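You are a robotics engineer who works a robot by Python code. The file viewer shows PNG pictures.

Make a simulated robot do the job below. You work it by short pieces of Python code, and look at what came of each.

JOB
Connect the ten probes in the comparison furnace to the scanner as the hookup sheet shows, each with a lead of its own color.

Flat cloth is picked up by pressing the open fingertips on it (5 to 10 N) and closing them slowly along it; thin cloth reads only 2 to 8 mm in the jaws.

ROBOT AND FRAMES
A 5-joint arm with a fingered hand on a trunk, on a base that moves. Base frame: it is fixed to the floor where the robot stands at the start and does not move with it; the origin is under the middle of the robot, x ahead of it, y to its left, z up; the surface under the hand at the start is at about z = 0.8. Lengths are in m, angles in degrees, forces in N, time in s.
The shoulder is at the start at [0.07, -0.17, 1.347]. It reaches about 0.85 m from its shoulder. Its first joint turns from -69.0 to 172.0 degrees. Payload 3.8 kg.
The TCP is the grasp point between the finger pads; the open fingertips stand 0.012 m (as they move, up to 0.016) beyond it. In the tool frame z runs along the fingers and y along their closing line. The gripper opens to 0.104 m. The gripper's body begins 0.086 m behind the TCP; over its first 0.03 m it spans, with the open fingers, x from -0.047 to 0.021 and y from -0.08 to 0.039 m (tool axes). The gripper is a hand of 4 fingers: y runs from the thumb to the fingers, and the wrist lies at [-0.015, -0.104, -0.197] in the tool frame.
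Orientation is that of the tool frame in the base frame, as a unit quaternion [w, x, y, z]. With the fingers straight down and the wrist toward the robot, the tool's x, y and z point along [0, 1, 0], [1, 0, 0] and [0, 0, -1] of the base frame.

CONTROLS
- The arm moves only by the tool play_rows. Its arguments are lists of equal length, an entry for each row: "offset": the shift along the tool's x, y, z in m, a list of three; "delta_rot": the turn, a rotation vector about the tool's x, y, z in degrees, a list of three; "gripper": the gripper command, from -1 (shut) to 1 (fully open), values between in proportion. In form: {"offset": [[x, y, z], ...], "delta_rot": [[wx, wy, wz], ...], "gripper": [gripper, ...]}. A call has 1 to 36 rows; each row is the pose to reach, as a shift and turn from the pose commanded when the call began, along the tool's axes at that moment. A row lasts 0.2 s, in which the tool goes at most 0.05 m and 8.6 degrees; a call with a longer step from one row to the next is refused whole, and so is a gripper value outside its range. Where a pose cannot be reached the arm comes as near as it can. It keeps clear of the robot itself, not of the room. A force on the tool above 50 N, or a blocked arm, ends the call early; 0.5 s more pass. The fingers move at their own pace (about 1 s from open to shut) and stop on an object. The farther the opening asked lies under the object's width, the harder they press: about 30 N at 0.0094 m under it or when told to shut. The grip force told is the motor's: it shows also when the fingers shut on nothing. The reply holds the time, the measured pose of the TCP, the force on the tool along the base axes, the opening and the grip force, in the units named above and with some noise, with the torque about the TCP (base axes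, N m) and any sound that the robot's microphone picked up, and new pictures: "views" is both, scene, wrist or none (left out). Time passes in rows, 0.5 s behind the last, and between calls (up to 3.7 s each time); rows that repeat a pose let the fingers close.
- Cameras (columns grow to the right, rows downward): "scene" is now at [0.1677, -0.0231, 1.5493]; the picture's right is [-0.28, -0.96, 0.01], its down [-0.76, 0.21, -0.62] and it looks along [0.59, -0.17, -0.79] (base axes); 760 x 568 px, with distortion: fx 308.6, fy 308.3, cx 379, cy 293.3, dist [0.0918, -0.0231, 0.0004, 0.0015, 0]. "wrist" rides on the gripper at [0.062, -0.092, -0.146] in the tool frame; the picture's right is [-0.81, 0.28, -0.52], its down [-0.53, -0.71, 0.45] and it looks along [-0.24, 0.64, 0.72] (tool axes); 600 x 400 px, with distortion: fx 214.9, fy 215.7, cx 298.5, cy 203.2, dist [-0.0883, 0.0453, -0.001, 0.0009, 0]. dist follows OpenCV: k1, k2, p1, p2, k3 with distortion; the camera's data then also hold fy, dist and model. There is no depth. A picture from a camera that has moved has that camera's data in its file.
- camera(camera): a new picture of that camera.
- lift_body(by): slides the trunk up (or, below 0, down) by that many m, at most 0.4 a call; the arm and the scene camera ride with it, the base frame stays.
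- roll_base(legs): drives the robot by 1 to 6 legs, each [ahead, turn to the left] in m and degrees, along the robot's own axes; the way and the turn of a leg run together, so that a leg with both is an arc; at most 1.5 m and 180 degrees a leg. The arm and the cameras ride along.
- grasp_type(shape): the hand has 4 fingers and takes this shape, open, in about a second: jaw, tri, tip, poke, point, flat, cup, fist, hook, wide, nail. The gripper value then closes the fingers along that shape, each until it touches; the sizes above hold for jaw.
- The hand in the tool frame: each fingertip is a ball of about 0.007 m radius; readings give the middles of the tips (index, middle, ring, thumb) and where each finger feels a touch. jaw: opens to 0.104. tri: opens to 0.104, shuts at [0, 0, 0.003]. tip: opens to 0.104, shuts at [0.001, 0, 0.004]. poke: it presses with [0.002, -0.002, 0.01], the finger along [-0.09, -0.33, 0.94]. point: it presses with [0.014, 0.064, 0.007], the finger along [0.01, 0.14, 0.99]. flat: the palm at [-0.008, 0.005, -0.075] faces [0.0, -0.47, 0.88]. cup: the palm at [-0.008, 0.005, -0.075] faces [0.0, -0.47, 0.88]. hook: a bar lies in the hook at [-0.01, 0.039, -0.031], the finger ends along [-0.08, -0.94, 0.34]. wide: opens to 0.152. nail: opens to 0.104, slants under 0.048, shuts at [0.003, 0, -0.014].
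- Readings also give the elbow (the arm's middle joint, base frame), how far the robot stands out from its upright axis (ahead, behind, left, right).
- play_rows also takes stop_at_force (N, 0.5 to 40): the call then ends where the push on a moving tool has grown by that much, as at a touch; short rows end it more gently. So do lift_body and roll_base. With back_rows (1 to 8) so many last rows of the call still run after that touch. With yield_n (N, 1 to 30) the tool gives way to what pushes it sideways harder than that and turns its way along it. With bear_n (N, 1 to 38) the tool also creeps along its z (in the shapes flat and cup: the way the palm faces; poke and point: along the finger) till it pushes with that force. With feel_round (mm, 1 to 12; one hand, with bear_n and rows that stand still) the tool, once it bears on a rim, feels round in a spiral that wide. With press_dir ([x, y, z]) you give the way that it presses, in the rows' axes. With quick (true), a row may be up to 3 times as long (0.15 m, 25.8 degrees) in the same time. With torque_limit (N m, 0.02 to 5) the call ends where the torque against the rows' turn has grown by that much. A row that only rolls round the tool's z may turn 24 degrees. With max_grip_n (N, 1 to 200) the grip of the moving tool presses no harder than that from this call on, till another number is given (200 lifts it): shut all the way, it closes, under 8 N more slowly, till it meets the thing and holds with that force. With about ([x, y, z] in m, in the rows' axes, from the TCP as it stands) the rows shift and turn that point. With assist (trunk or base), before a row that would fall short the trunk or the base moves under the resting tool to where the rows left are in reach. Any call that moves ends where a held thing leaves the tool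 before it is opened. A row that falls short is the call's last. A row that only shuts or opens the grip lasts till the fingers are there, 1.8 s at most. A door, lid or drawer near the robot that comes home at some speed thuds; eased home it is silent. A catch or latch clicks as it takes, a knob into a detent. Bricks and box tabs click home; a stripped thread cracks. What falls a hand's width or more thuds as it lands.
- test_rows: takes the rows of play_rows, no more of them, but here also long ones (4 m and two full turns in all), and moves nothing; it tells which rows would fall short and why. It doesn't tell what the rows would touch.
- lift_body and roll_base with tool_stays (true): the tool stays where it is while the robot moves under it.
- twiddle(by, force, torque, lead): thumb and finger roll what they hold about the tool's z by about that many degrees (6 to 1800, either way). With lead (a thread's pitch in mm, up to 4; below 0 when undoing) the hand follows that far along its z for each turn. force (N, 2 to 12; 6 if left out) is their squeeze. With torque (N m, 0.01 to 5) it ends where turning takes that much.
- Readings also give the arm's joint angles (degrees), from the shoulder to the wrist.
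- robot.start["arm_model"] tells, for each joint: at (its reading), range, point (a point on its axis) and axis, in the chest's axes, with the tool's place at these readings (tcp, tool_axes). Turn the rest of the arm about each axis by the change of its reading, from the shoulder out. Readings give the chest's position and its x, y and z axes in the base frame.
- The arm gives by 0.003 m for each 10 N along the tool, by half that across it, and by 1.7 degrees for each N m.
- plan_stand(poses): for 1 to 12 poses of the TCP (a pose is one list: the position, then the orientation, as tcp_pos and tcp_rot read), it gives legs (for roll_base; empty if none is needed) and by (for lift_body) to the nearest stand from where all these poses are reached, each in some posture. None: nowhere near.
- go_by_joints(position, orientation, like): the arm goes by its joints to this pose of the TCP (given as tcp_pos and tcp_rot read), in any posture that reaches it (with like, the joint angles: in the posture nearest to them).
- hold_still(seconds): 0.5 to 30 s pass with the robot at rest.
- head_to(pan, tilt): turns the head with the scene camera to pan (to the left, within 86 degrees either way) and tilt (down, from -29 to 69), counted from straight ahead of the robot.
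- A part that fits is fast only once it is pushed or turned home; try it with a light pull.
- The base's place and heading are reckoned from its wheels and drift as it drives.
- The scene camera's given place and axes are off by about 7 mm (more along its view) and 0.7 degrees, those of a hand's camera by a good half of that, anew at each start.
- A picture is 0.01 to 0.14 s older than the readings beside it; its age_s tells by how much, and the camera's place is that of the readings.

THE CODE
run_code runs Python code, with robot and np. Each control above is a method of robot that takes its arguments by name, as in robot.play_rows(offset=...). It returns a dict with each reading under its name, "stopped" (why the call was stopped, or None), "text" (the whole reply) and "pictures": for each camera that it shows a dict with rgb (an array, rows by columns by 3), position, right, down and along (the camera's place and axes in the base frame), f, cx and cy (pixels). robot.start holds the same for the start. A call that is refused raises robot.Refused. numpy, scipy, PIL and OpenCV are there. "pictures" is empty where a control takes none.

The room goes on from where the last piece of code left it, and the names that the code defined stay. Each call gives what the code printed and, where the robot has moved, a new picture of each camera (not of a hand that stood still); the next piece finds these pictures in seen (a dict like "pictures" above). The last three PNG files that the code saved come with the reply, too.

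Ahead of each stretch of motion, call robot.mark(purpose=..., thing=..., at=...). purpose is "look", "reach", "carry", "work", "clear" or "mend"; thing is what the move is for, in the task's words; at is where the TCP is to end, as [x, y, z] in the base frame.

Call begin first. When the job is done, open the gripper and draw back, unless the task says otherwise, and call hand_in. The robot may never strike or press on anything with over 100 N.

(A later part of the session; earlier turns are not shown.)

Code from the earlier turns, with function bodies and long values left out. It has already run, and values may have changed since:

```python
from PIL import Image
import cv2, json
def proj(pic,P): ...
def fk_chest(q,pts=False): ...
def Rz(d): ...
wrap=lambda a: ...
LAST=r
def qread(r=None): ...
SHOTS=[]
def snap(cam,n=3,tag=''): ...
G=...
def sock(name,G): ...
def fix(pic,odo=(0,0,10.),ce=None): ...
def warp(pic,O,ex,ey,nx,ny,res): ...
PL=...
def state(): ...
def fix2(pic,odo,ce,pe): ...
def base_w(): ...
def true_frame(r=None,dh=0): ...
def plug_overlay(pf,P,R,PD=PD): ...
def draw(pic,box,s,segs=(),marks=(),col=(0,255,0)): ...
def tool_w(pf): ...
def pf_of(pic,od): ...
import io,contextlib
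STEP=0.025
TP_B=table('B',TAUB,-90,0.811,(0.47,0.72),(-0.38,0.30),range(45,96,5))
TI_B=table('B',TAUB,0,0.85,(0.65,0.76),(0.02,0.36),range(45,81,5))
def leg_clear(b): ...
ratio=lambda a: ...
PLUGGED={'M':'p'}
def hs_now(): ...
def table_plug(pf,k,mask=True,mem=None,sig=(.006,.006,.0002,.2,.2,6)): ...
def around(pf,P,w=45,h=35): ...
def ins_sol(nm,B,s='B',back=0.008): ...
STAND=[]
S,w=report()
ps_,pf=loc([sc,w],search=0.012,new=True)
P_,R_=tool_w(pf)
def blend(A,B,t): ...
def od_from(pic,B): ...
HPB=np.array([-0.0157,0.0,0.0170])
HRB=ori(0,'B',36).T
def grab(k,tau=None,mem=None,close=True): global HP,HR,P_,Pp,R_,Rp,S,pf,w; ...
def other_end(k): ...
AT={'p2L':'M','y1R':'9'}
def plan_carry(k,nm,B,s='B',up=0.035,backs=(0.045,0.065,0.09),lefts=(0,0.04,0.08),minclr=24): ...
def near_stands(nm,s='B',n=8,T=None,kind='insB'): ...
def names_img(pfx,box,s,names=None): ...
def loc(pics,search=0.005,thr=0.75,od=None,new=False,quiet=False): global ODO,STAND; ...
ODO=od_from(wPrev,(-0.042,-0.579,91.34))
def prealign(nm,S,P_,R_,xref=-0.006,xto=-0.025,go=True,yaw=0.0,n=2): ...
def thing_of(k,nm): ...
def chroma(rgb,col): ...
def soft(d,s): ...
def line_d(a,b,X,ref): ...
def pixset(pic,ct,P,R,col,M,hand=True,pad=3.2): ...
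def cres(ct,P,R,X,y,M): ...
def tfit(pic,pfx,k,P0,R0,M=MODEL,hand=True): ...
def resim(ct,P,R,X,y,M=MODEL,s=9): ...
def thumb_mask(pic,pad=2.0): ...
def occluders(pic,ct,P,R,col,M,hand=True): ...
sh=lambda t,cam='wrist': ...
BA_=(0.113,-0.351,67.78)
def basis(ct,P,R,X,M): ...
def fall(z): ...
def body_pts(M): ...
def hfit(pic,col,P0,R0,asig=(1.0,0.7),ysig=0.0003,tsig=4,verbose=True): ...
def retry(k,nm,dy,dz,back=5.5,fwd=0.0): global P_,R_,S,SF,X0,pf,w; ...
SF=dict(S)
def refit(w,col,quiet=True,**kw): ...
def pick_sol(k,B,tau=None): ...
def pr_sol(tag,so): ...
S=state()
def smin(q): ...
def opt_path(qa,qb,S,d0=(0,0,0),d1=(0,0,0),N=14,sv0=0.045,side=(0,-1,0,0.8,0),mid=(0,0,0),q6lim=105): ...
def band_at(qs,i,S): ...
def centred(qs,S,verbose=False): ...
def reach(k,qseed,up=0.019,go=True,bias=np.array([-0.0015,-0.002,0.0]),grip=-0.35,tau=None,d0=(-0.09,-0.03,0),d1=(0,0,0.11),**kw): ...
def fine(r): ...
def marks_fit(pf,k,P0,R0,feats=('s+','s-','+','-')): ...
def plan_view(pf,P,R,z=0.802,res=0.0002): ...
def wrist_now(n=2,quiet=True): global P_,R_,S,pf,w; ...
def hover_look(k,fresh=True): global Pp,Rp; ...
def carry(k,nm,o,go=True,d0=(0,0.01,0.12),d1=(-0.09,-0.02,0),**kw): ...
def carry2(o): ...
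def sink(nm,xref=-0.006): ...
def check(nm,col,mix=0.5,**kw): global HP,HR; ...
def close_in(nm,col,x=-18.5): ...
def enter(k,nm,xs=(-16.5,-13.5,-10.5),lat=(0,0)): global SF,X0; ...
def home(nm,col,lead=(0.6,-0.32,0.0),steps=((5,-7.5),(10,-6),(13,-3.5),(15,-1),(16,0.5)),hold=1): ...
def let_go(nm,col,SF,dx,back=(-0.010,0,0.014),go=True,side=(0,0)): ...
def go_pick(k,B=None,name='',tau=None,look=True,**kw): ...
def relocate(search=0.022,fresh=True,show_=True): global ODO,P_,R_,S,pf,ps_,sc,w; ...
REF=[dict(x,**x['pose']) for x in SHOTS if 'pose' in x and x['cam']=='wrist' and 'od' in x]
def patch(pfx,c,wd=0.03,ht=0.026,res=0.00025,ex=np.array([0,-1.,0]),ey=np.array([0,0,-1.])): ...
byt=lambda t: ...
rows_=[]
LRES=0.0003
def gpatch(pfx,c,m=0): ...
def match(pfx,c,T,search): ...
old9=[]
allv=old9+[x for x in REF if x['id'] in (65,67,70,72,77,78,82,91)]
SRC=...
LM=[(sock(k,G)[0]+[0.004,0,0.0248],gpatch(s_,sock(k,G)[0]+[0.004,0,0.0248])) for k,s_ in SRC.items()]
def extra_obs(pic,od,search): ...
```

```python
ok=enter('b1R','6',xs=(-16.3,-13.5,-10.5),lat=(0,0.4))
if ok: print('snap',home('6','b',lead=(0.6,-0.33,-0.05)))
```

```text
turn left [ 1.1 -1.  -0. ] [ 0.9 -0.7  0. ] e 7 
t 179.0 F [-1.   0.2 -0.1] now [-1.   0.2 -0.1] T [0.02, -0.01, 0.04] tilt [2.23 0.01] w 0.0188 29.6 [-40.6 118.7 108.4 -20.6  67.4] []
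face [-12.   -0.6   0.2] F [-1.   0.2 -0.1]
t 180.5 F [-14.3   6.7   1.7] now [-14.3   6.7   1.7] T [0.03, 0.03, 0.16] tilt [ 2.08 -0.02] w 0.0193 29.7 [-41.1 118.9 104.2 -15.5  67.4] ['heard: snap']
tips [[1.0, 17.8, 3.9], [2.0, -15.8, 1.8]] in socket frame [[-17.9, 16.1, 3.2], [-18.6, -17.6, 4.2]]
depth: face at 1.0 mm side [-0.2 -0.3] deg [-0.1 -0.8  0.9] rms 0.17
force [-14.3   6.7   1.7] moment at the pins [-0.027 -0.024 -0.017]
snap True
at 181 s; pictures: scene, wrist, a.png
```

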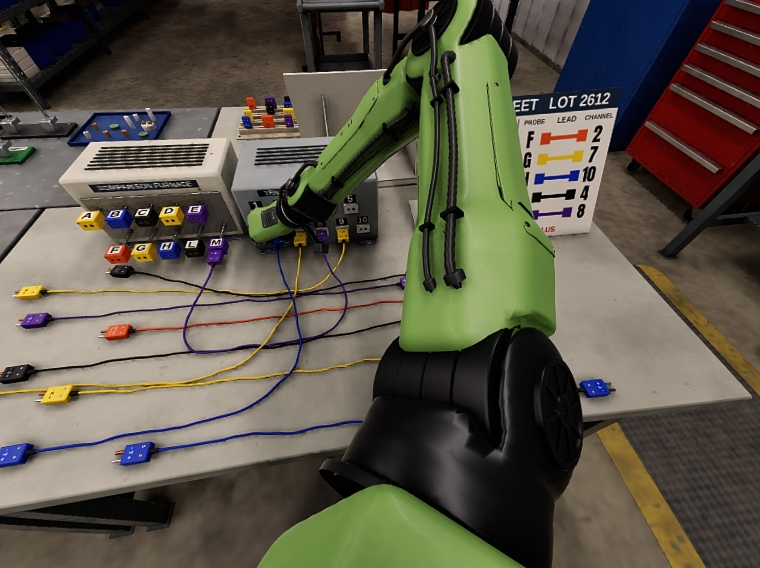

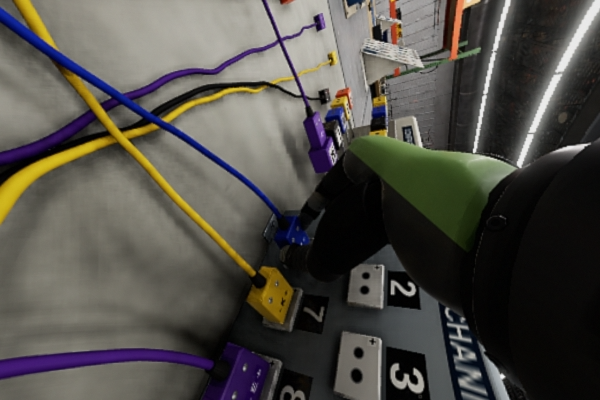

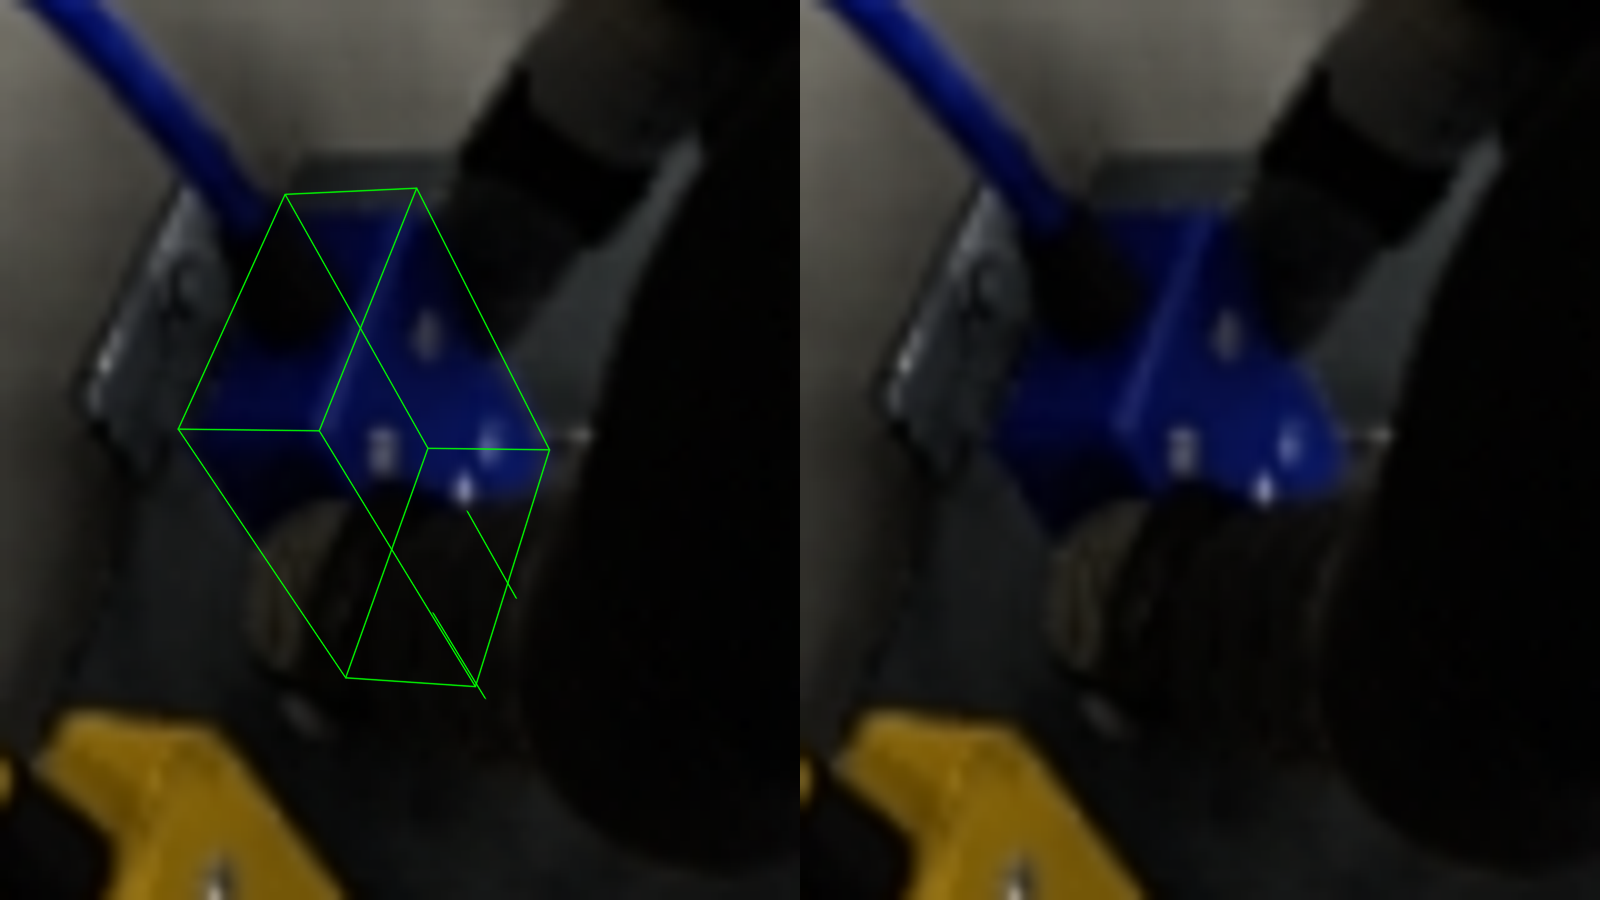

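```python
r=let_go('6','b',SF,0.0122);AT['b1R']='6';HP,HR=HPB.copy(),HRB.copy()
sc=snap('scene',2);ps_,=loc([sc]);Pp,Rp=table_plug(ps_,'b2R',mask=False);Image.fromarray(draw(sc,around(ps_,Pp,30,22),10,plug_overlay(ps_,Pp,Rp))).save('a.png')
for B in ((-0.066,-0.616,80),(-0.066,-0.64,82),(-0.07,-0.66,85),(-0.08,-0.62,78),(-0.06,-0.58,76)): pr_sol(str(B),pick_sol('b2R',B))
for B in ((0.155,-0.397,45),(0.155,-0.42,48),(0.155,-0.40,48),(0.155,-0.42,52),(0.15,-0.40,52)): pr_sol(str(B),ins_sol('10',np.array(B)))
```

```text
t 182.7 F [-0.5  0.4 -0.5] now [-0.5  0.4 -0.5] T [0.0, 0.0, -0.03] tilt [2.23 0.03] w 0.0341 0.0 [-37.2 115.2 110.1 -22.4  63.3] []
loc ['5,10,A,B,D,E,F,G,H,***'] rms 0.08 pe [[-0.7, -0.8, 0.1, 0.0, 0.0, -0.0]] base [ 0.147 -0.237 54.505]
b2R centre [ 0.4594 -0.624 ] psi -89.3 moved [ 0.4 -8. ] sd [0.3 0.3] 1.0 rms 0.13
(-0.066, -0.616, 80) e 19 h 1.332 ru 1.8 ratio 0.41 m 12 [ -42.   45.  111. -103.   88.]
(-0.066, -0.64, 82) e 19 h 1.338 ru 1.7 ratio 0.41 m 11 [ -39.   44.  109. -104.   87.]
(-0.07, -0.66, 85) e 20 h 1.358 ru 1.6 ratio 0.43 m 13 [ -37.   42.  104. -102.   88.]
(-0.08, -0.62, 78) e 19 h 1.327 ru 1.7 ratio 0.40 m 11 [ -38.   46.  110. -104.   84.]
(-0.06, -0.58, 76) e 20 h 1.313 ru 1.9 ratio 0.39 m 11 [ -45.   48.  117. -104.   88.]
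(0.155, -0.397, 45) e 4 h 1.057 ru 1.7 ratio 0.25 m 12 [-37. 135. 108. -13.  79.]
(0.155, -0.42, 48) e 6 h 1.075 ru 1.4 ratio 0.26 m 14 [-39. 133. 108. -16.  79.]
(0.155, -0.4, 48) e 5 h 1.094 ru 1.7 ratio 0.21 m 19 [-39. 128. 109. -17.  73.]
(0.155, -0.42, 52) e 6 h 1.122 ru 1.5 ratio 0.20 m 24 [-41. 123. 109. -20.  71.]
(0.15, -0.4, 52) e 6 h 1.138 ru 2.0 ratio 0.16 m 25 [-41. 117. 108. -20.  65.]
at 183 s; pictures: scene, wrist, a.png
```

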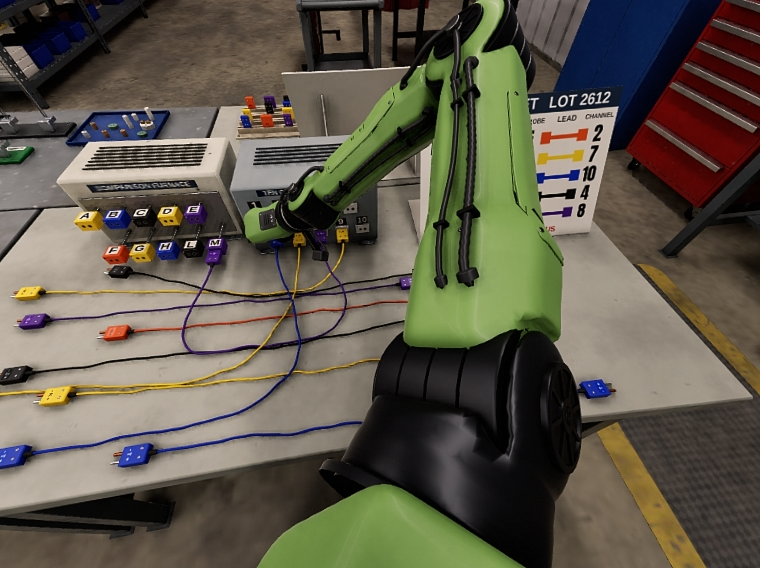

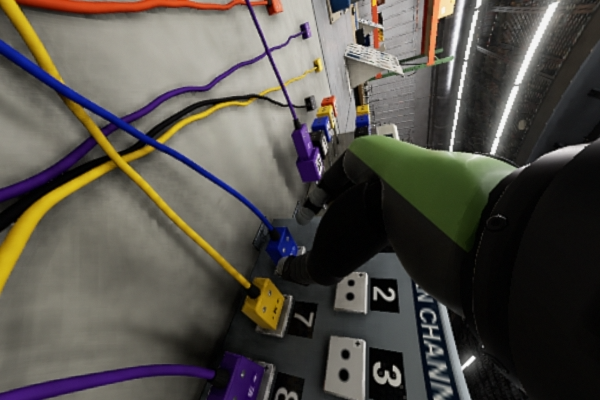

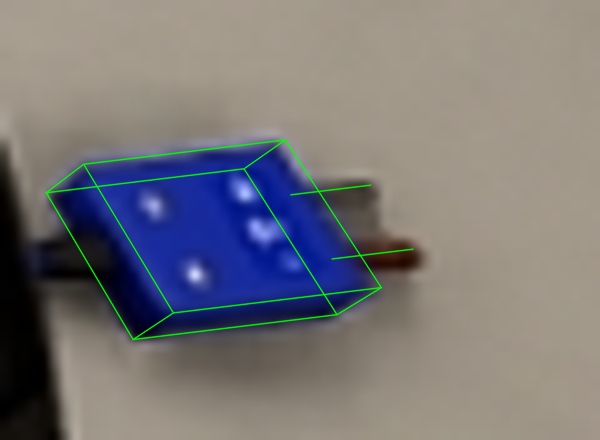

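```python
r=go_pick('b2R',(-0.07,-0.665,84),'scanner plug of the blue lead for probe H',d0=(0.02,-0.10,0))
```

```text
dh 0.218 legs [[-0.481, 17.119], [0.0, 12.376]] base u max 0.147 leg clear 0.223
[('plug6', 5, 3, 0), ('plug7', 7, 3, 0), ('scanner', 20, 8, 0)] [('scanner', 94, 3, 0), ('furnace', 136, 0, 0), ('upper', 194, 0, 0)] hand ends [ 0.461 -0.174  1.082]
t 185.7 F [-0.8  0.6  0.6] now [-0.8  0.6  0.6] T [0.03, 0.0, -0.01] tilt [2.25 0.02] w 0.0341 0.1 [-37.2 115.5 111.7 -23.4  63.8] []
drove [[-0.481, 17.119], [0.0, 12.376]] None tilt [2.24 0.02] F [-0.1  1.   0.1]
loc ['4,5,10,D,**', 'E,'] rms 0.05 pe [[0.0, -0.6, -0.1, -0.0, 0.0, -0.1], [-0.0, 0.6, 1.1, 0.1, -0.1, 0.0]] base [-0.062 -0.665 84.544]
tool [ 0.461  -0.1753  1.0831] model-seen [-4.  -6.4 -3.8] hs 1.348 base off wheels [-0.     0.002  1.035]
pick q [ -37.   42.  107. -105.   87.] turn err [-0.5  1.1 -0. ] e 18
min sv 0.038
path rows 22 offset [2, 2, 4, 14, 25, 29, 19, 18, 20, 20, 19, 18, 18, 18, 19, 20, 20, 20, 19, 19, 18, 18] min ratio 0.10 centres [0.0, -2.0, 0.4, 2.4, 3.2, 2.8] clear [('table', 20, 0, 21), ('sheet', 320, 0, 11), ('scanner', 380, 0, 9)] 
t 194.4 F [0.2 0.4 0.1] now [0.2 0.4 0.1] T [-0.01, 0.03, 0.0] tilt [ 2.24 -0.01] w 0.0337 0.1 [ -36.4   42.9  109.8 -110.2   85.3] []
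loc [''] rms 0.05 pe  base [-0.062 -0.665 84.531]
model-seen [ 2.2 -1.7 -4.1]
b2R centre [ 0.4618 -0.6207] psi -89.2 moved [2.4 3.3] sd [0.6 0.5] 0.7 rms 0.21
render fit [ 0.4621 -0.6209] -89.4
marks ['s+', 's-', '+', '-'] moved [ 0.7 -1.1  0.8] rms 0.20 centre [ 0.4625 -0.6219] psi -88.6
tip centre in plug frame [-16.6  -6.6  26.2]
at 194 s; pictures: scene, wrist, b.png, a.png
```

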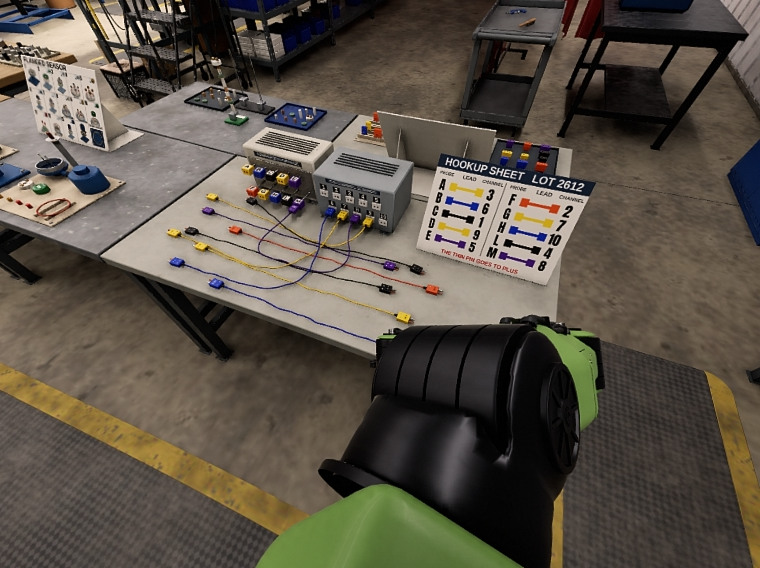

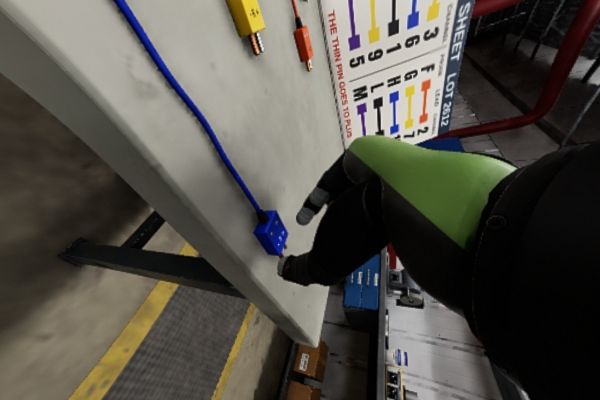

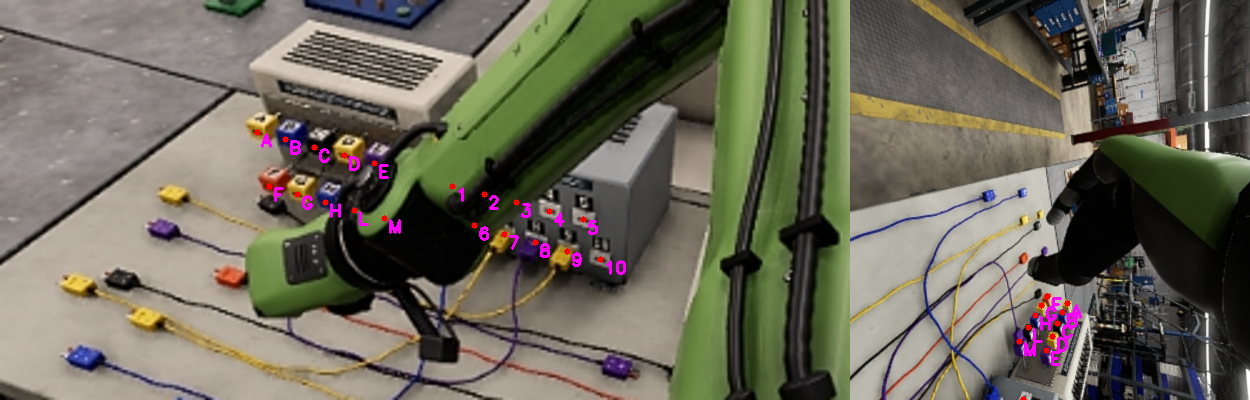

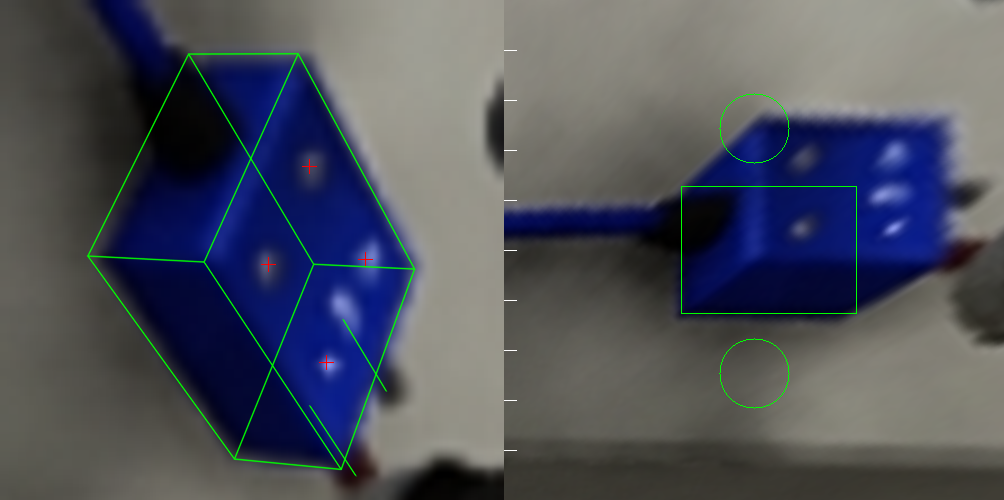

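```python
rows_=[]
for x in SHOTS:
    if x['cam']=='wrist' and 'od' in x and 'pose' in x:
        raw=tool_w(fix(x,x['od']))[0];loc_=tool_w(dict(x,**x['pose']))[0];L=x['read']
        if abs(loc_[2]-raw[2]-0.0013)<1e-5 or abs(loc_[2]-raw[2])<1e-7: continue
        c,Rch=true_frame(L);fkz=(c+Rch@fk_chest(qread(L))[0])[2];dz=L['chest position'][2]-(1.3507-0.8-L['trunk travel left (down, up)'][0])
        rows_.append((L['clock'],(loc_[2]-raw[2])*1e3,(loc_[2]-L['tcp_pos'][2])*1e3,(loc_[2]-fkz)*1e3,dz*1e3,(loc_[2]-fkz+dz)*1e3))
A_=np.array(rows_);print(A_.round(1));print(A_[:,1:].mean(0),A_[:,1:].std(0));print(np.corrcoef(A_[:,1:].T).round(2))
L=LAST;c,Rch=true_frame(L);fkz=(c+Rch@fk_chest(qread(L))[0])[2];dz=L['chest position'][2]-(1.3507-0.8-L['trunk travel left (down, up)'][0]);print(P_[2],L['tcp_pos'][2],fkz,dz)
```

```text
[[122.2   1.5   0.5   0.9   0.6   1.5]
 [124.8  -0.3   0.2   1.    2.    3. ]
 [126.1   1.8   0.5   0.9  -0.2   0.7]
 [126.1   1.8   0.5   0.9  -0.2   0.7]
 [127.6   1.5  -1.1   0.6   2.3   2.9]
 [129.1   0.4   1.1   0.2   1.7   1.9]
 [131.2   0.5   0.1   0.8   1.6   2.4]
 [143.4   1.4   0.    1.7   0.2   1.9]
 [145.1   1.1   0.4   0.1   1.8   1.9]
 [145.8   2.6   0.3   0.1   1.8   1.9]
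 [146.9   1.9   0.1  -0.7   1.8   1.1]
 [148.4   1.6  -0.8   1.5   0.6   2.1]
 [150.4   1.    1.3   1.7   0.2   1.9]
 [171.2   0.   -3.5  -4.2   0.9  -3.3]
 [177.2   0.9   0.5   0.5   0.9   1.4]
 [177.2   0.9   0.5   0.4   0.9   1.3]
 [178.1  -0.1  -0.2  -0.4   0.2  -0.2]
 [179.    0.4  -0.3   0.8   1.3   2.1]
 [180.5   1.5   0.3   1.2  -0.8   0.4]
 [189.7   1.4  -1.5   0.7   0.1   0.8]]
[ 1.0951 -0.0486  0.4355  0.885   1.3205] [0.741  1.032  1.2258 0.851  1.3245]
[[ 1.    0.2   0.29 -0.18  0.16]
 [ 0.2   1.    0.68 -0.05  0.6 ]
 [ 0.29  0.68  1.   -0.23  0.78]
 [-0.18 -0.05 -0.23  1.    0.43]
 [ 0.16  0.6   0.78  0.43  1.  ]]
0.8362454917171499 0.8348 0.8352998510126928 0.0016000000000000458
at 194 s; pictures: none, as the robot has not moved
```

```python
def wrist_now(n=2,quiet=True):
    global S,w,pf,P_,R_
    S=state();w=snap('wrist',n);pf,=loc([w],quiet=quiet)
    if not any(g[0][0] is w for g in STAND):
        raw=tool_w(fix(w,ODO))[0][2];c,Rch=true_frame();z=0.55*(raw+0.0011)+0.3*LAST['tcp_pos'][2]+0.15*((c+Rch@fk_chest(qread())[0])[2]+0.0004)
        pf=fix2(w,ODO,None,np.array([0,0,z-raw,0,0,0]));w['pose']={k:pf[k] for k in ('position','right','down','along')}
    P_,R_=tool_w(pf)
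ZBALL=0.8088
hover_look('b2R');r=grab('b2R')
```

```text
loc [''] rms 0.05 pe  base [-0.062 -0.665 84.531]
model-seen [ 2.2 -1.7 -3.4]
b2R centre [ 0.4617 -0.6206] psi -89.1 moved [-0.6  0.8] sd [0.6 0.5] 0.7 rms 0.21
render fit [ 0.4614 -0.62  ] -89.3
marks ['s+', 's-', '+', '-'] moved [ 0.7 -1.   0.8] rms 0.17 centre [ 0.4619 -0.621 ] psi -88.5
tip centre in plug frame [-15.7  -5.9  25.5]
turn err [-0.7  1.6 -0. ] offset 18 
t 195.3 F [ 0.8 -0.5  0.2] now [ 0.8 -0.5  0.2] T [0.01, -0.01, 0.0] tilt [ 2.22 -0.02] w 0.0337 0.1 [ -35.7   42.   105.7 -103.9   86. ] []
tip centre in plug frame [-22.4   0.8   1.9] hand turn [-0.6 -1.7 -0.2] None
t 196.6 F [-0.1 -0.1  0.4] now [-0.6  0.   0.5] T [0.04, 0.02, 0.0] tilt [ 2.24 -0.01] w 0.0194 13.8 [ -35.8   42.1  105.7 -103.9   86. ] []
[[0.0001, 0.0177, 0.0037], [-0.0091, -0.0035, -0.0521], [-0.0249, -0.0074, -0.0596], [0.0018, -0.0169, 0.0026]] [[-0.0001, 0.0129, 0.004], None, None, [-0.0007, -0.0118, 0.0028]]
held: pinch in plug [-20.7   0.    1.7] tau 36.7 yaw -0.2 roll -0.9 res {'s+': [0.2, -0.1], 's-': [0.1, -0.0], '+': [0.0, -0.0]} pin tip [-26.7   0.3  25.8]
at 197 s; pictures: scene, wrist, a.png
```

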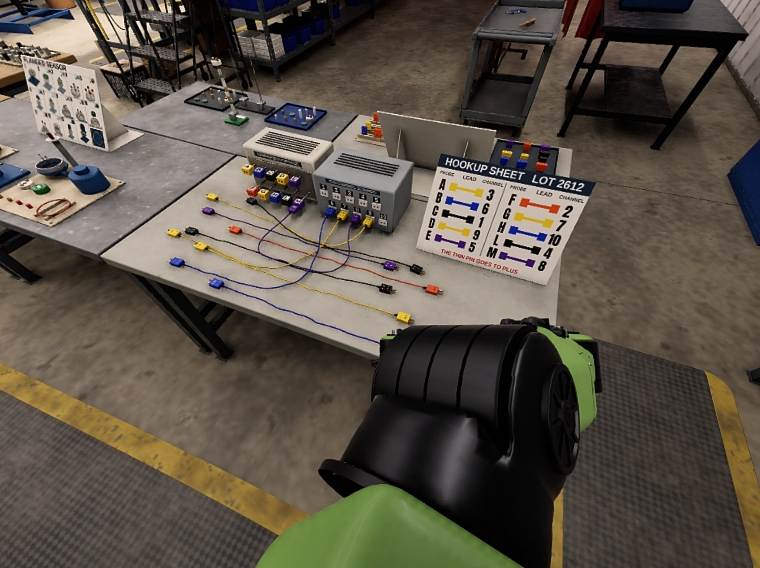

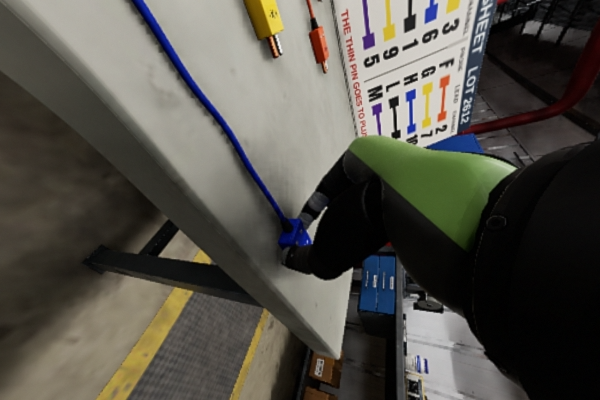

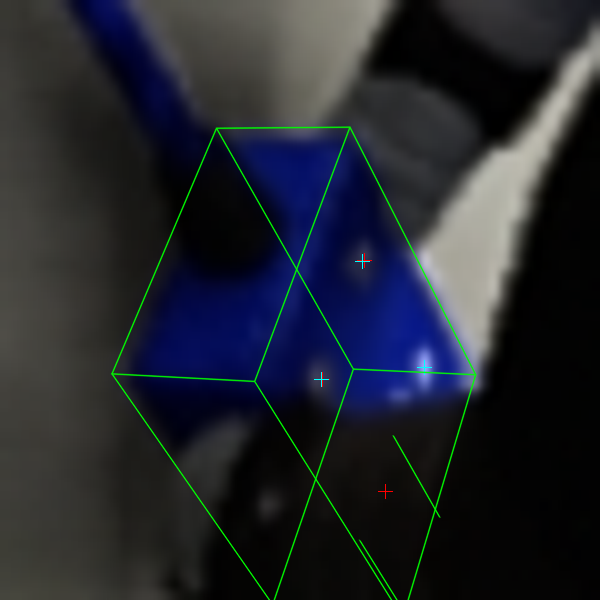

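```python
import itertools
def cands2(T,uv,kind,dpsi=0,umax=0.166,top=500):
    out=[]
    for (i,j,th),a_ in T.items():
        nb=[T.get(k) for k in ((i+1,j,th),(i-1,j,th),(i,j+1,th),(i,j-1,th))];miss=sum(x is None for x in nb)
        if miss>2: continue
        d=Rz(dpsi)[:2,:2]@[i*STEP,j*STEP];b=np.array([uv[0]-d[0],uv[1]-d[1],th+dpsi])
        if b[0]>umax or leg_clear(b)<0.045: continue
        if kind=='pick': c=max(0,a_['ep']*1e3-20)*0.6+max(0,9-a_['m'])*0.4+max(0,a_['h']-1.42)*50+miss*0.25
        else: c=max(0,a_['ep']*1e3-13)*0.7+max(0,a_['ru']-2.0)*1.2+max(0,0.16-ratio(a_))*20+max(0,9-a_['m'])*0.4+miss*0.25
        out.append((b,c,a_))
    out.sort(key=lambda x:x[1]);return out[:top]
def dcost(A,B,hold):
    d=B[None,:,:2]-A[:,None,:2];L=np.linalg.norm(d,axis=2);ph=np.degrees(np.arctan2(d[...,1],d[...,0]));ta=A[:,None,2];tb=B[None,:,2]
    turn=np.minimum(abs(wrap(ph-ta))+abs(wrap(ph-tb)),abs(wrap(ph+180-ta))+abs(wrap(ph+180-tb)));near=L<0.018;turn=np.where(near,abs(tb-ta),turn);extra=turn-abs(tb-ta)
    return np.where(near&(abs(tb-ta)<2.6),0,1.0+np.where(near,0,0.5))+turn*0.03+extra*(0.15 if hold else 0.05)+np.where(near,0,L*4)
def best_chain(CS,seqs,b0,h0,first_hold):
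    cache={};res=[]
    def M(a,b,hold):
        if (a,b) not in cache:
            A=np.array([c[0] for c in CS[a]]) if a else np.array([b0]);H=np.array([c[2]['h'] for c in CS[a]]) if a else np.array([h0]);B=np.array([c[0] for c in CS[b]]);h=np.array([c[2]['h'] for c in CS[b]])
            cache[a,b]=dcost(A,B,hold)+abs(h[None]-H[:,None])*4+np.array([c[1] for c in CS[b]])[None]
        return cache[a,b]
    for sq in seqs:
        C=np.zeros(1);prev=None;back=[]
        for s_ in sq: m=C[:,None]+M(prev,s_,s_[-1] not in 'RL' or s_=='L');back.append(m.argmin(0));C=m.min(0);prev=s_
        k=C.argmin();tot=C[k];out=[]
        for s_,bk in zip(sq[::-1],back[::-1]): out.append((s_,)+CS[s_][k]);k=bk[k]
        res.append((tot,out[::-1]))
    res.sort(key=lambda x:x[0]);return res
def pr_chain(x):
    print('total %.1f'%x[0])
    for name,b,c,a_ in x[1]: print('  %-4s'%name,b.round(3),'c %.1f e %.0f h %.3f ru %.1f ratio %.2f m %.0f'%(c,a_['ep']*1e3,a_['h'],a_['ru'],ratio(a_),a_['m']))
CS={k:cands2(TP_B,np.array(PL[k][:2]),'pick',PL[k][2]+90) for k in ('p1R','k1R','oR','k2R','y3R')}
CS.update({nm:cands2(TI_B,sock(nm,G)[0][:2]-[0.029,0],'ins') for nm in ('10','1','2','3','4','5')})
seqs=[['10']+[x for p_ in pm for x in p_] for a,b in (('4','1'),('1','4')) for pm in itertools.permutations([('p1R','5'),('k1R',a),('oR','2'),('k2R',b),('y3R','3')])]
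RES=best_chain(CS,seqs,base_w(),hs_now(),True);pr_chain(RES[0]);pr_chain(RES[1]);print([(round(t,1),[c[0] for c in o_[1::2]]) for t,o_ in RES[:8]])
```

```text
total 25.2
  10   [ 0.155 -0.397 50.   ] c 0.0 e 4 h 1.115 ru 1.7 ratio 0.18 m 26
  k1R  [ 0.152 -0.392 68.   ] c 0.0 e 18 h 1.312 ru 1.0 ratio 0.40 m 15
  4    [ 0.155 -0.397 70.   ] c 0.4 e 13 h 1.258 ru 1.7 ratio 0.15 m 28
  p1R  [ 0.16  -0.38  74.864] c 0.0 e 18 h 1.308 ru 1.3 ratio 0.40 m 9
  5    [ 0.155 -0.372 50.   ] c 0.0 e 4 h 1.115 ru 1.7 ratio 0.18 m 26
  y3R  [ 0.03  -0.521 85.601] c 0.0 e 20 h 1.349 ru 1.7 ratio 0.43 m 10
  3    [ 0.13  -0.297 55.   ] c 0.1 e 9 h 1.137 ru 2.1 ratio 0.17 m 25
  oR   [ 0.129 -0.28  57.   ] c 0.2 e 11 h 1.305 ru 1.3 ratio 0.38 m 8
  2    [ 0.13  -0.272 55.   ] c 0.0 e 10 h 1.117 ru 1.6 ratio 0.23 m 24
  k2R  [ 0.134 -0.259 66.   ] c 0.8 e 20 h 1.266 ru 2.0 ratio 0.34 m 8
  1    [ 0.13  -0.272 65.   ] c 0.0 e 12 h 1.173 ru 1.6 ratio 0.17 m 22
total 25.9
  10   [ 0.13  -0.422 50.   ] c 0.0 e 9 h 1.082 ru 1.7 ratio 0.25 m 18
  y3R  [ 0.055 -0.545 90.601] c 0.6 e 20 h 1.360 ru 1.8 ratio 0.44 m 9
  3    [ 0.13  -0.372 65.   ] c 0.0 e 12 h 1.173 ru 1.6 ratio 0.17 m 22
  k2R  [ 0.136 -0.384 86.   ] c 0.4 e 21 h 1.341 ru 1.9 ratio 0.42 m 11
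  1    [ 0.155 -0.322 70.   ] c 0.0 e 12 h 1.184 ru 0.7 ratio 0.21 m 20
  p1R  [ 0.16  -0.33  69.864] c 0.0 e 17 h 1.297 ru 1.3 ratio 0.39 m 10
  5    [ 0.155 -0.347 60.   ] c 1.9 e 12 h 1.256 ru 2.9 ratio 0.12 m 28
  k1R  [ 0.154 -0.342 58.   ] c 0.0 e 17 h 1.256 ru 0.9 ratio 0.37 m 10
  4    [ 0.155 -0.347 55.   ] c 0.0 e 5 h 1.145 ru 1.5 ratio 0.17 m 25
  oR   [ 0.155 -0.329 57.   ] c 0.0 e 15 h 1.272 ru 1.5 ratio 0.35 m 14
  2    [ 0.155 -0.322 55.   ] c 0.0 e 12 h 1.092 ru 0.9 ratio 0.39 m 12
[(np.float64(25.2), ['k1R', 'p1R', 'y3R', 'oR', 'k2R']), (np.float64(25.9), ['y3R', 'k2R', 'p1R', 'k1R', 'oR']), (np.float64(26.0), ['k1R', 'oR', 'p1R', 'y3R', 'k2R']), (np.float64(26.0), ['y3R', 'oR', 'k1R', 'k2R', 'p1R']), (np.float64(26.1), ['oR', 'k1R', 'p1R', 'y3R', 'k2R']), (np.float64(26.1), ['y3R', 'k2R', 'p1R', 'oR', 'k1R']), (np.float64(26.2), ['y3R', 'k1R', 'k2R', 'p1R', 'oR']), (np.float64(26.3), ['k2R', 'p1R', 'k1R', 'oR', 'y3R'])]
at 197 s; pictures: none, as the robot has not moved
```

```python
o=plan_carry('b2R','10',np.array((0.155,-0.397,50)),backs=(0.04,),lefts=(0,0.03),high=True)
if o['strain']>-0.02: o=plan_carry('b2R','10',np.array((0.155,-0.397,50)),backs=(0.05,0.07),lefts=(0,0.03))
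r=carry('b2R','10',o,d1=(0.0,-0.10,-0.03))
if r:
    print('face-socket',((P_+R_@HP-sock('10',G)[0])*1e3).round(1));HP,HR,im=refit(w,'b');Image.fromarray(im).save('a.png');prealign('10',S,P_,R_,xto=-0.027,go=False)
```

```text
stand [ 0.155 -0.397 50.   ] h 1.122 q [-41. 122. 109. -20.  68.] | back 0.040 left 0.00 dh 0.000 strain -0.005 legs [[0.0, -33.5], [0.345, 0.0], [0.0, -1.031]] [('sheet', 63, 16, 14), ('scanner', 92, 16, 18)] plug [[0.43, -0.19], [0.53, -0.32], [0.6, -0.49], [0.67, -0.46], [0.76, -0.35], [0.83, -0.28]]
stand [ 0.155 -0.397 50.   ] h 1.122 q [-41. 122. 109. -20.  68.] | back 0.050 left 0.00 dh -0.191 strain -0.054 legs [[0.0, -33.5], [0.345, 0.0], [0.0, -1.031]] [('scanner', 32, 15, 18), ('plug9', 34, 0, 17)] plug [[0.42, -0.19], [0.52, -0.33], [0.59, -0.49], [0.66, -0.46], [0.75, -0.35], [0.82, -0.28]]
min sv 0.034
path rows 19 offset [19, 20, 21, 22, 22, 23, 23, 23, 22, 18, 20, 24, 27, 21, 17, 13, 10, 7, 6] min ratio 0.11 centres [-2.8, -2.8, -0.8, 0.8, -0.4] (test doubts [17]) clear [('table', 8, 0, 0), ('sheet', 323, 2, 0), ('plug9', 410, 15, 11)] 
t 200.9 F [-0.2  0.   0.4] now [-0.2  0.   0.4] T [0.01, -0.01, -0.01] tilt [2.24 0.  ] w 0.0215 13.7 [-38.6 118.6 120.2 -30.8  64.4] []
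t 203.6 F [-0.5 -0.1 -1. ] now [-0.5 -0.1 -1. ] T [0.01, 0.02, 0.0] tilt [ 2.23 -0.01] w 0.0215 13.2 [-38.5 117.9 118.9 -29.8  63.7] []
drove [[0.0, -33.5], [0.345, 0.0], [0.0, -1.031]] None tilt [2.19 0.04] F [0.5 0.4 0.4]
loc ['1,2,3,4,5,D,E,G,H,********', ''] rms 0.08 pe [[-0.0, -0.0, 0.2, -0.0, 0.0, 0.0]] base [ 0.141 -0.41  49.81 ]
tool [ 0.8038 -0.2907  0.8843] model-seen [-2.5 -3.7 -2.2] hs 1.157 base off wheels [ 0.002 -0.006 -1.226]
face-socket [-58.3 -18.7  34.4]
fits (pin tip in tool; tau): [([-27.7, 0.4, 26.4], 36.1), ([-27.9, 0.6, 26.7], 36.0), ([-27.5, -0.7, 26.0], 36.1)]
dh -57.1 q [-40. 125. 106. -16.  71.] turn at start [ 1.3 -1.1  0.1] at end [-1.1  0.5 -0.4] e 1..8
way down [('plug9', 9, 0, 7), ('scanner', 14, 16, 0), ('table', 37, 19, 7)]
path rows 2 offset [2, 1] min ratio 0.11 centres [2.0, 1.2] clear [('scanner', 14, 16, 1), ('plug9', 44, 0, 0), ('sheet', 55, 12, 1)] 
NOT RUN
at 208 s; pictures: scene, wrist, b.png, a.png
```

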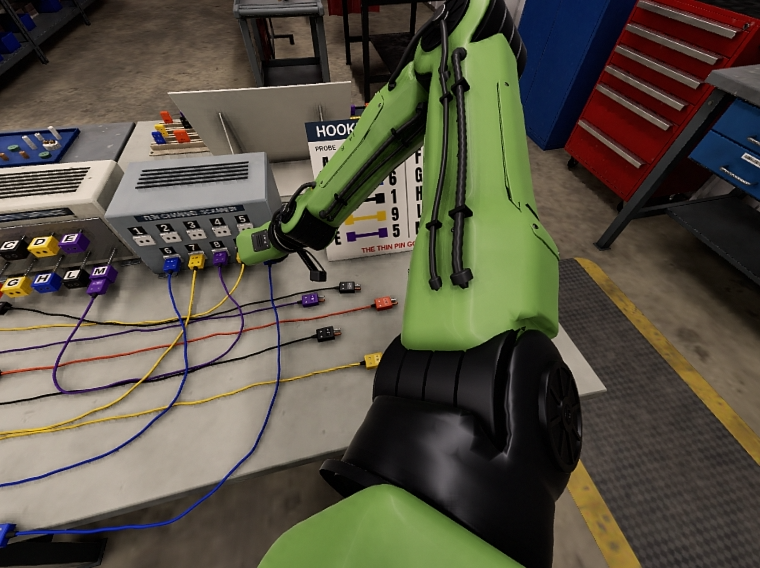

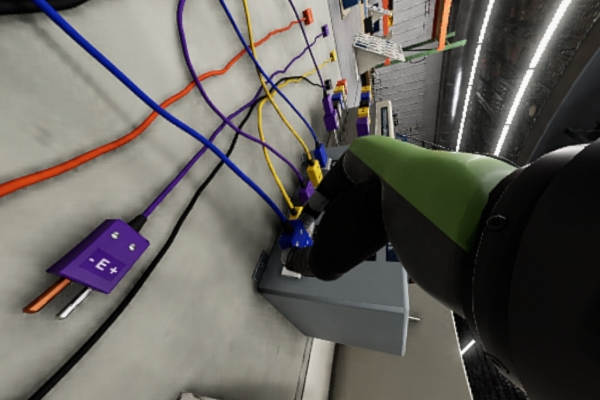

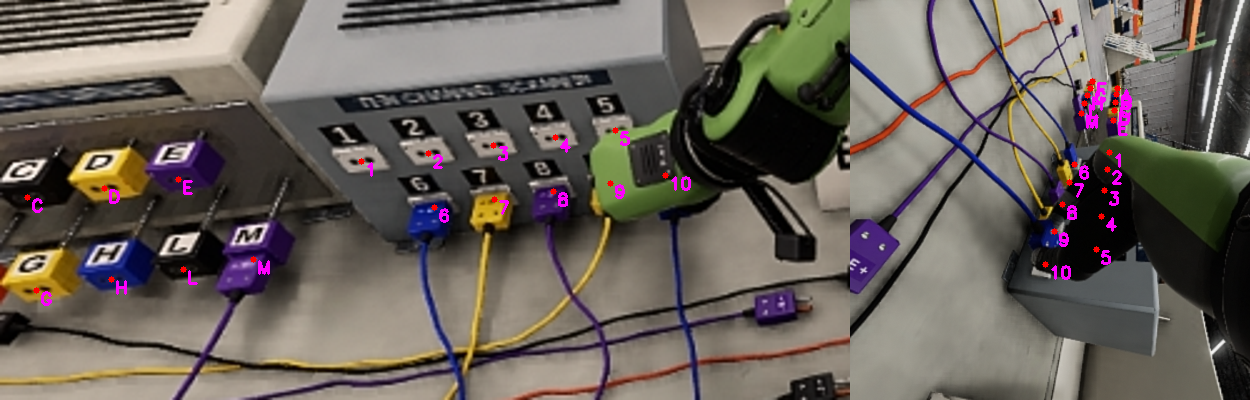

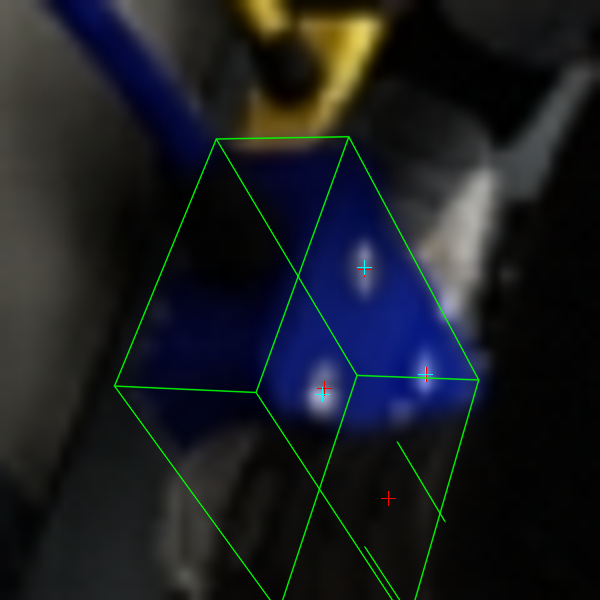

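```python
import inspect, time
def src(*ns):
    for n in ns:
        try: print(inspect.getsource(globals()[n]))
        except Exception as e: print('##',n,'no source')
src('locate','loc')
```

```text
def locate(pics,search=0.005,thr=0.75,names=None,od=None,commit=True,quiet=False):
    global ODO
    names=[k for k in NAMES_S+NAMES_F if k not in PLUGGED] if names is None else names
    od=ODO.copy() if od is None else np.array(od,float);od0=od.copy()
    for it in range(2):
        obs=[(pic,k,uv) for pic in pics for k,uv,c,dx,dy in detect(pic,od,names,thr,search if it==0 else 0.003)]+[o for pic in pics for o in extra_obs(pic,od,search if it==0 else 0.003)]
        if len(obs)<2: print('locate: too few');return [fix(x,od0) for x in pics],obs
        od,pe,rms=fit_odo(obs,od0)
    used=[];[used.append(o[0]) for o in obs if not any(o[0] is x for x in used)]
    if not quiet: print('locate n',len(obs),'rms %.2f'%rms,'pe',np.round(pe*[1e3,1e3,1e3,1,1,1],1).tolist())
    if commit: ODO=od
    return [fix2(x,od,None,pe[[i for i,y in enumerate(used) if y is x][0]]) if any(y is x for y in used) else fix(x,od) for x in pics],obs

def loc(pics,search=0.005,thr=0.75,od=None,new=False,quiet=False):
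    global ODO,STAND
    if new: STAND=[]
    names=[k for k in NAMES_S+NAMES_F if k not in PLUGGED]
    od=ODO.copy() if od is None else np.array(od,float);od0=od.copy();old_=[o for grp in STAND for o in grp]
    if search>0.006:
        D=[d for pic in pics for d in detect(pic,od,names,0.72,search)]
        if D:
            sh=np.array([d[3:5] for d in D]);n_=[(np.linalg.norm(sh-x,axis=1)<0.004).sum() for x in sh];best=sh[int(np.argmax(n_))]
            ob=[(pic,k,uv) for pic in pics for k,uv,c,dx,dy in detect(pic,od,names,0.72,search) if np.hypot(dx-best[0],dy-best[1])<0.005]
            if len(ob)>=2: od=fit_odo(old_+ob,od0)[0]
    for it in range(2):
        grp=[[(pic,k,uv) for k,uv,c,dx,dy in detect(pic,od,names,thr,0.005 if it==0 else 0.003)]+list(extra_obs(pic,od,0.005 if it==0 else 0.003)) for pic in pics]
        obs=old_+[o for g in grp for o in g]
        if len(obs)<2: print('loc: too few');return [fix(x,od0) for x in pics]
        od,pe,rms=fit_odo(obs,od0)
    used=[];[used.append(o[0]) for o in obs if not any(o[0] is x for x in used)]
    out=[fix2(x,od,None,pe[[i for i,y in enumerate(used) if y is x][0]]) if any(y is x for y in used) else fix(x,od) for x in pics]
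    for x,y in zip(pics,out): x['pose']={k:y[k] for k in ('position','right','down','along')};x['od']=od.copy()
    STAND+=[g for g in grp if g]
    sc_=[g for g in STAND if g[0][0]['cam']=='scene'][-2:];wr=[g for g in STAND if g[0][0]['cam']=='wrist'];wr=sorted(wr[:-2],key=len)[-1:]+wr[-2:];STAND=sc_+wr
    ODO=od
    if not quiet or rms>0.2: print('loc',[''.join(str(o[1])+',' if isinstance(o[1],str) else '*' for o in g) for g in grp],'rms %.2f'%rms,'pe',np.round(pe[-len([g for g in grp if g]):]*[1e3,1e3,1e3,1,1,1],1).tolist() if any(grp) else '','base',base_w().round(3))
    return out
at 208 s; pictures: none, as the robot has not moved
```

```python
S=state();w=snap('wrist',3);sc=snap('scene',3)
Image.fromarray(w['rgb']).resize((1200,800),Image.BICUBIC).save('a.png');Image.fromarray(sc['rgb']).resize((1520,1136),Image.BICUBIC).save('b.png')
print(len(LM),[c.round(3).tolist() for c,T in LM]);print(G);print(len(SHOTS),[ (i,x['cam']) for i,x in enumerate(SHOTS) if 'pose' in x][-40:])
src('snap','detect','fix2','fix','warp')
```

```text
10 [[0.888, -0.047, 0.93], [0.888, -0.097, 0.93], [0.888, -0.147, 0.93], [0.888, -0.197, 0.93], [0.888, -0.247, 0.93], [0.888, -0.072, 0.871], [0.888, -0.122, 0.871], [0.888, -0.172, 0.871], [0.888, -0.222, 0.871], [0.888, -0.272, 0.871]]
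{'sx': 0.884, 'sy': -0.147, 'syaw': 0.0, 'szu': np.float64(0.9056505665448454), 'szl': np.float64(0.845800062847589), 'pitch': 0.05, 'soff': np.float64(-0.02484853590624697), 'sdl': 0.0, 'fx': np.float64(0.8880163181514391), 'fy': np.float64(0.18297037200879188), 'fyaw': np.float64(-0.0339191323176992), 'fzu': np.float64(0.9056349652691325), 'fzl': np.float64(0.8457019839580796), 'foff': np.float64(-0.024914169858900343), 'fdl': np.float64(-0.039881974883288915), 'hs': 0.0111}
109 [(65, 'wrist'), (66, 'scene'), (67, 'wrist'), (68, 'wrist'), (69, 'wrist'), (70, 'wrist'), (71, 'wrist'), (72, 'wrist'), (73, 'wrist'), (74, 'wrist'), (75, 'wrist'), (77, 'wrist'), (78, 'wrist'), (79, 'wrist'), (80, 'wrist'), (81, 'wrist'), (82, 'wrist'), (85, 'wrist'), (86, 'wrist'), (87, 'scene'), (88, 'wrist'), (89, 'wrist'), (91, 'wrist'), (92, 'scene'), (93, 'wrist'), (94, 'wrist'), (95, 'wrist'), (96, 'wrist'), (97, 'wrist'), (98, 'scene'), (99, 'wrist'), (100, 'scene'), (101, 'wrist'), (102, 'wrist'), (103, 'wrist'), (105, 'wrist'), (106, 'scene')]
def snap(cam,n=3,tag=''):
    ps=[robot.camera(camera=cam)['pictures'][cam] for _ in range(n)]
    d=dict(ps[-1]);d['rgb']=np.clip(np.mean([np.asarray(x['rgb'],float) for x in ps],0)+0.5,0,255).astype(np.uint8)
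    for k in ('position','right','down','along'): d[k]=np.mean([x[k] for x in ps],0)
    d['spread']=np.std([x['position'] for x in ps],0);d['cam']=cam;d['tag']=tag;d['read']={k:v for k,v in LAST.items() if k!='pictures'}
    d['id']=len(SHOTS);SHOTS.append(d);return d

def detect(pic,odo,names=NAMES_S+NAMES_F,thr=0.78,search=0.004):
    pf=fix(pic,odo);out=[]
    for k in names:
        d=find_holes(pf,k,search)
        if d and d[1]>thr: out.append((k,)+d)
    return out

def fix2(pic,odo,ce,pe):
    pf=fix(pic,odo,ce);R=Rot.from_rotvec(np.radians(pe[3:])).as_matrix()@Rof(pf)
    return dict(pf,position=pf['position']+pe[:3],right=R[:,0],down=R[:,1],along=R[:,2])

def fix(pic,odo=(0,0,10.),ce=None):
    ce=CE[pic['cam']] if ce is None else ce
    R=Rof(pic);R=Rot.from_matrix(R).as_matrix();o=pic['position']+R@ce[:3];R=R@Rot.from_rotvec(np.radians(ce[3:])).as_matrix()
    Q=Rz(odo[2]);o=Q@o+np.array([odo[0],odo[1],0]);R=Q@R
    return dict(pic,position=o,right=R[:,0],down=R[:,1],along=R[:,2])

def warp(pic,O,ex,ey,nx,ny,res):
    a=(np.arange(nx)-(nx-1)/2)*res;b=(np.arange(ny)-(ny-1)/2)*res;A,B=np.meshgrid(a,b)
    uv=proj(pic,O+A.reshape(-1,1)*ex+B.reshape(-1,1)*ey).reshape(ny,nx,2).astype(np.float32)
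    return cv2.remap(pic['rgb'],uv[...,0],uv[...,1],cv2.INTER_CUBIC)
at 208 s; pictures: scene, wrist, a.png, b.png
```

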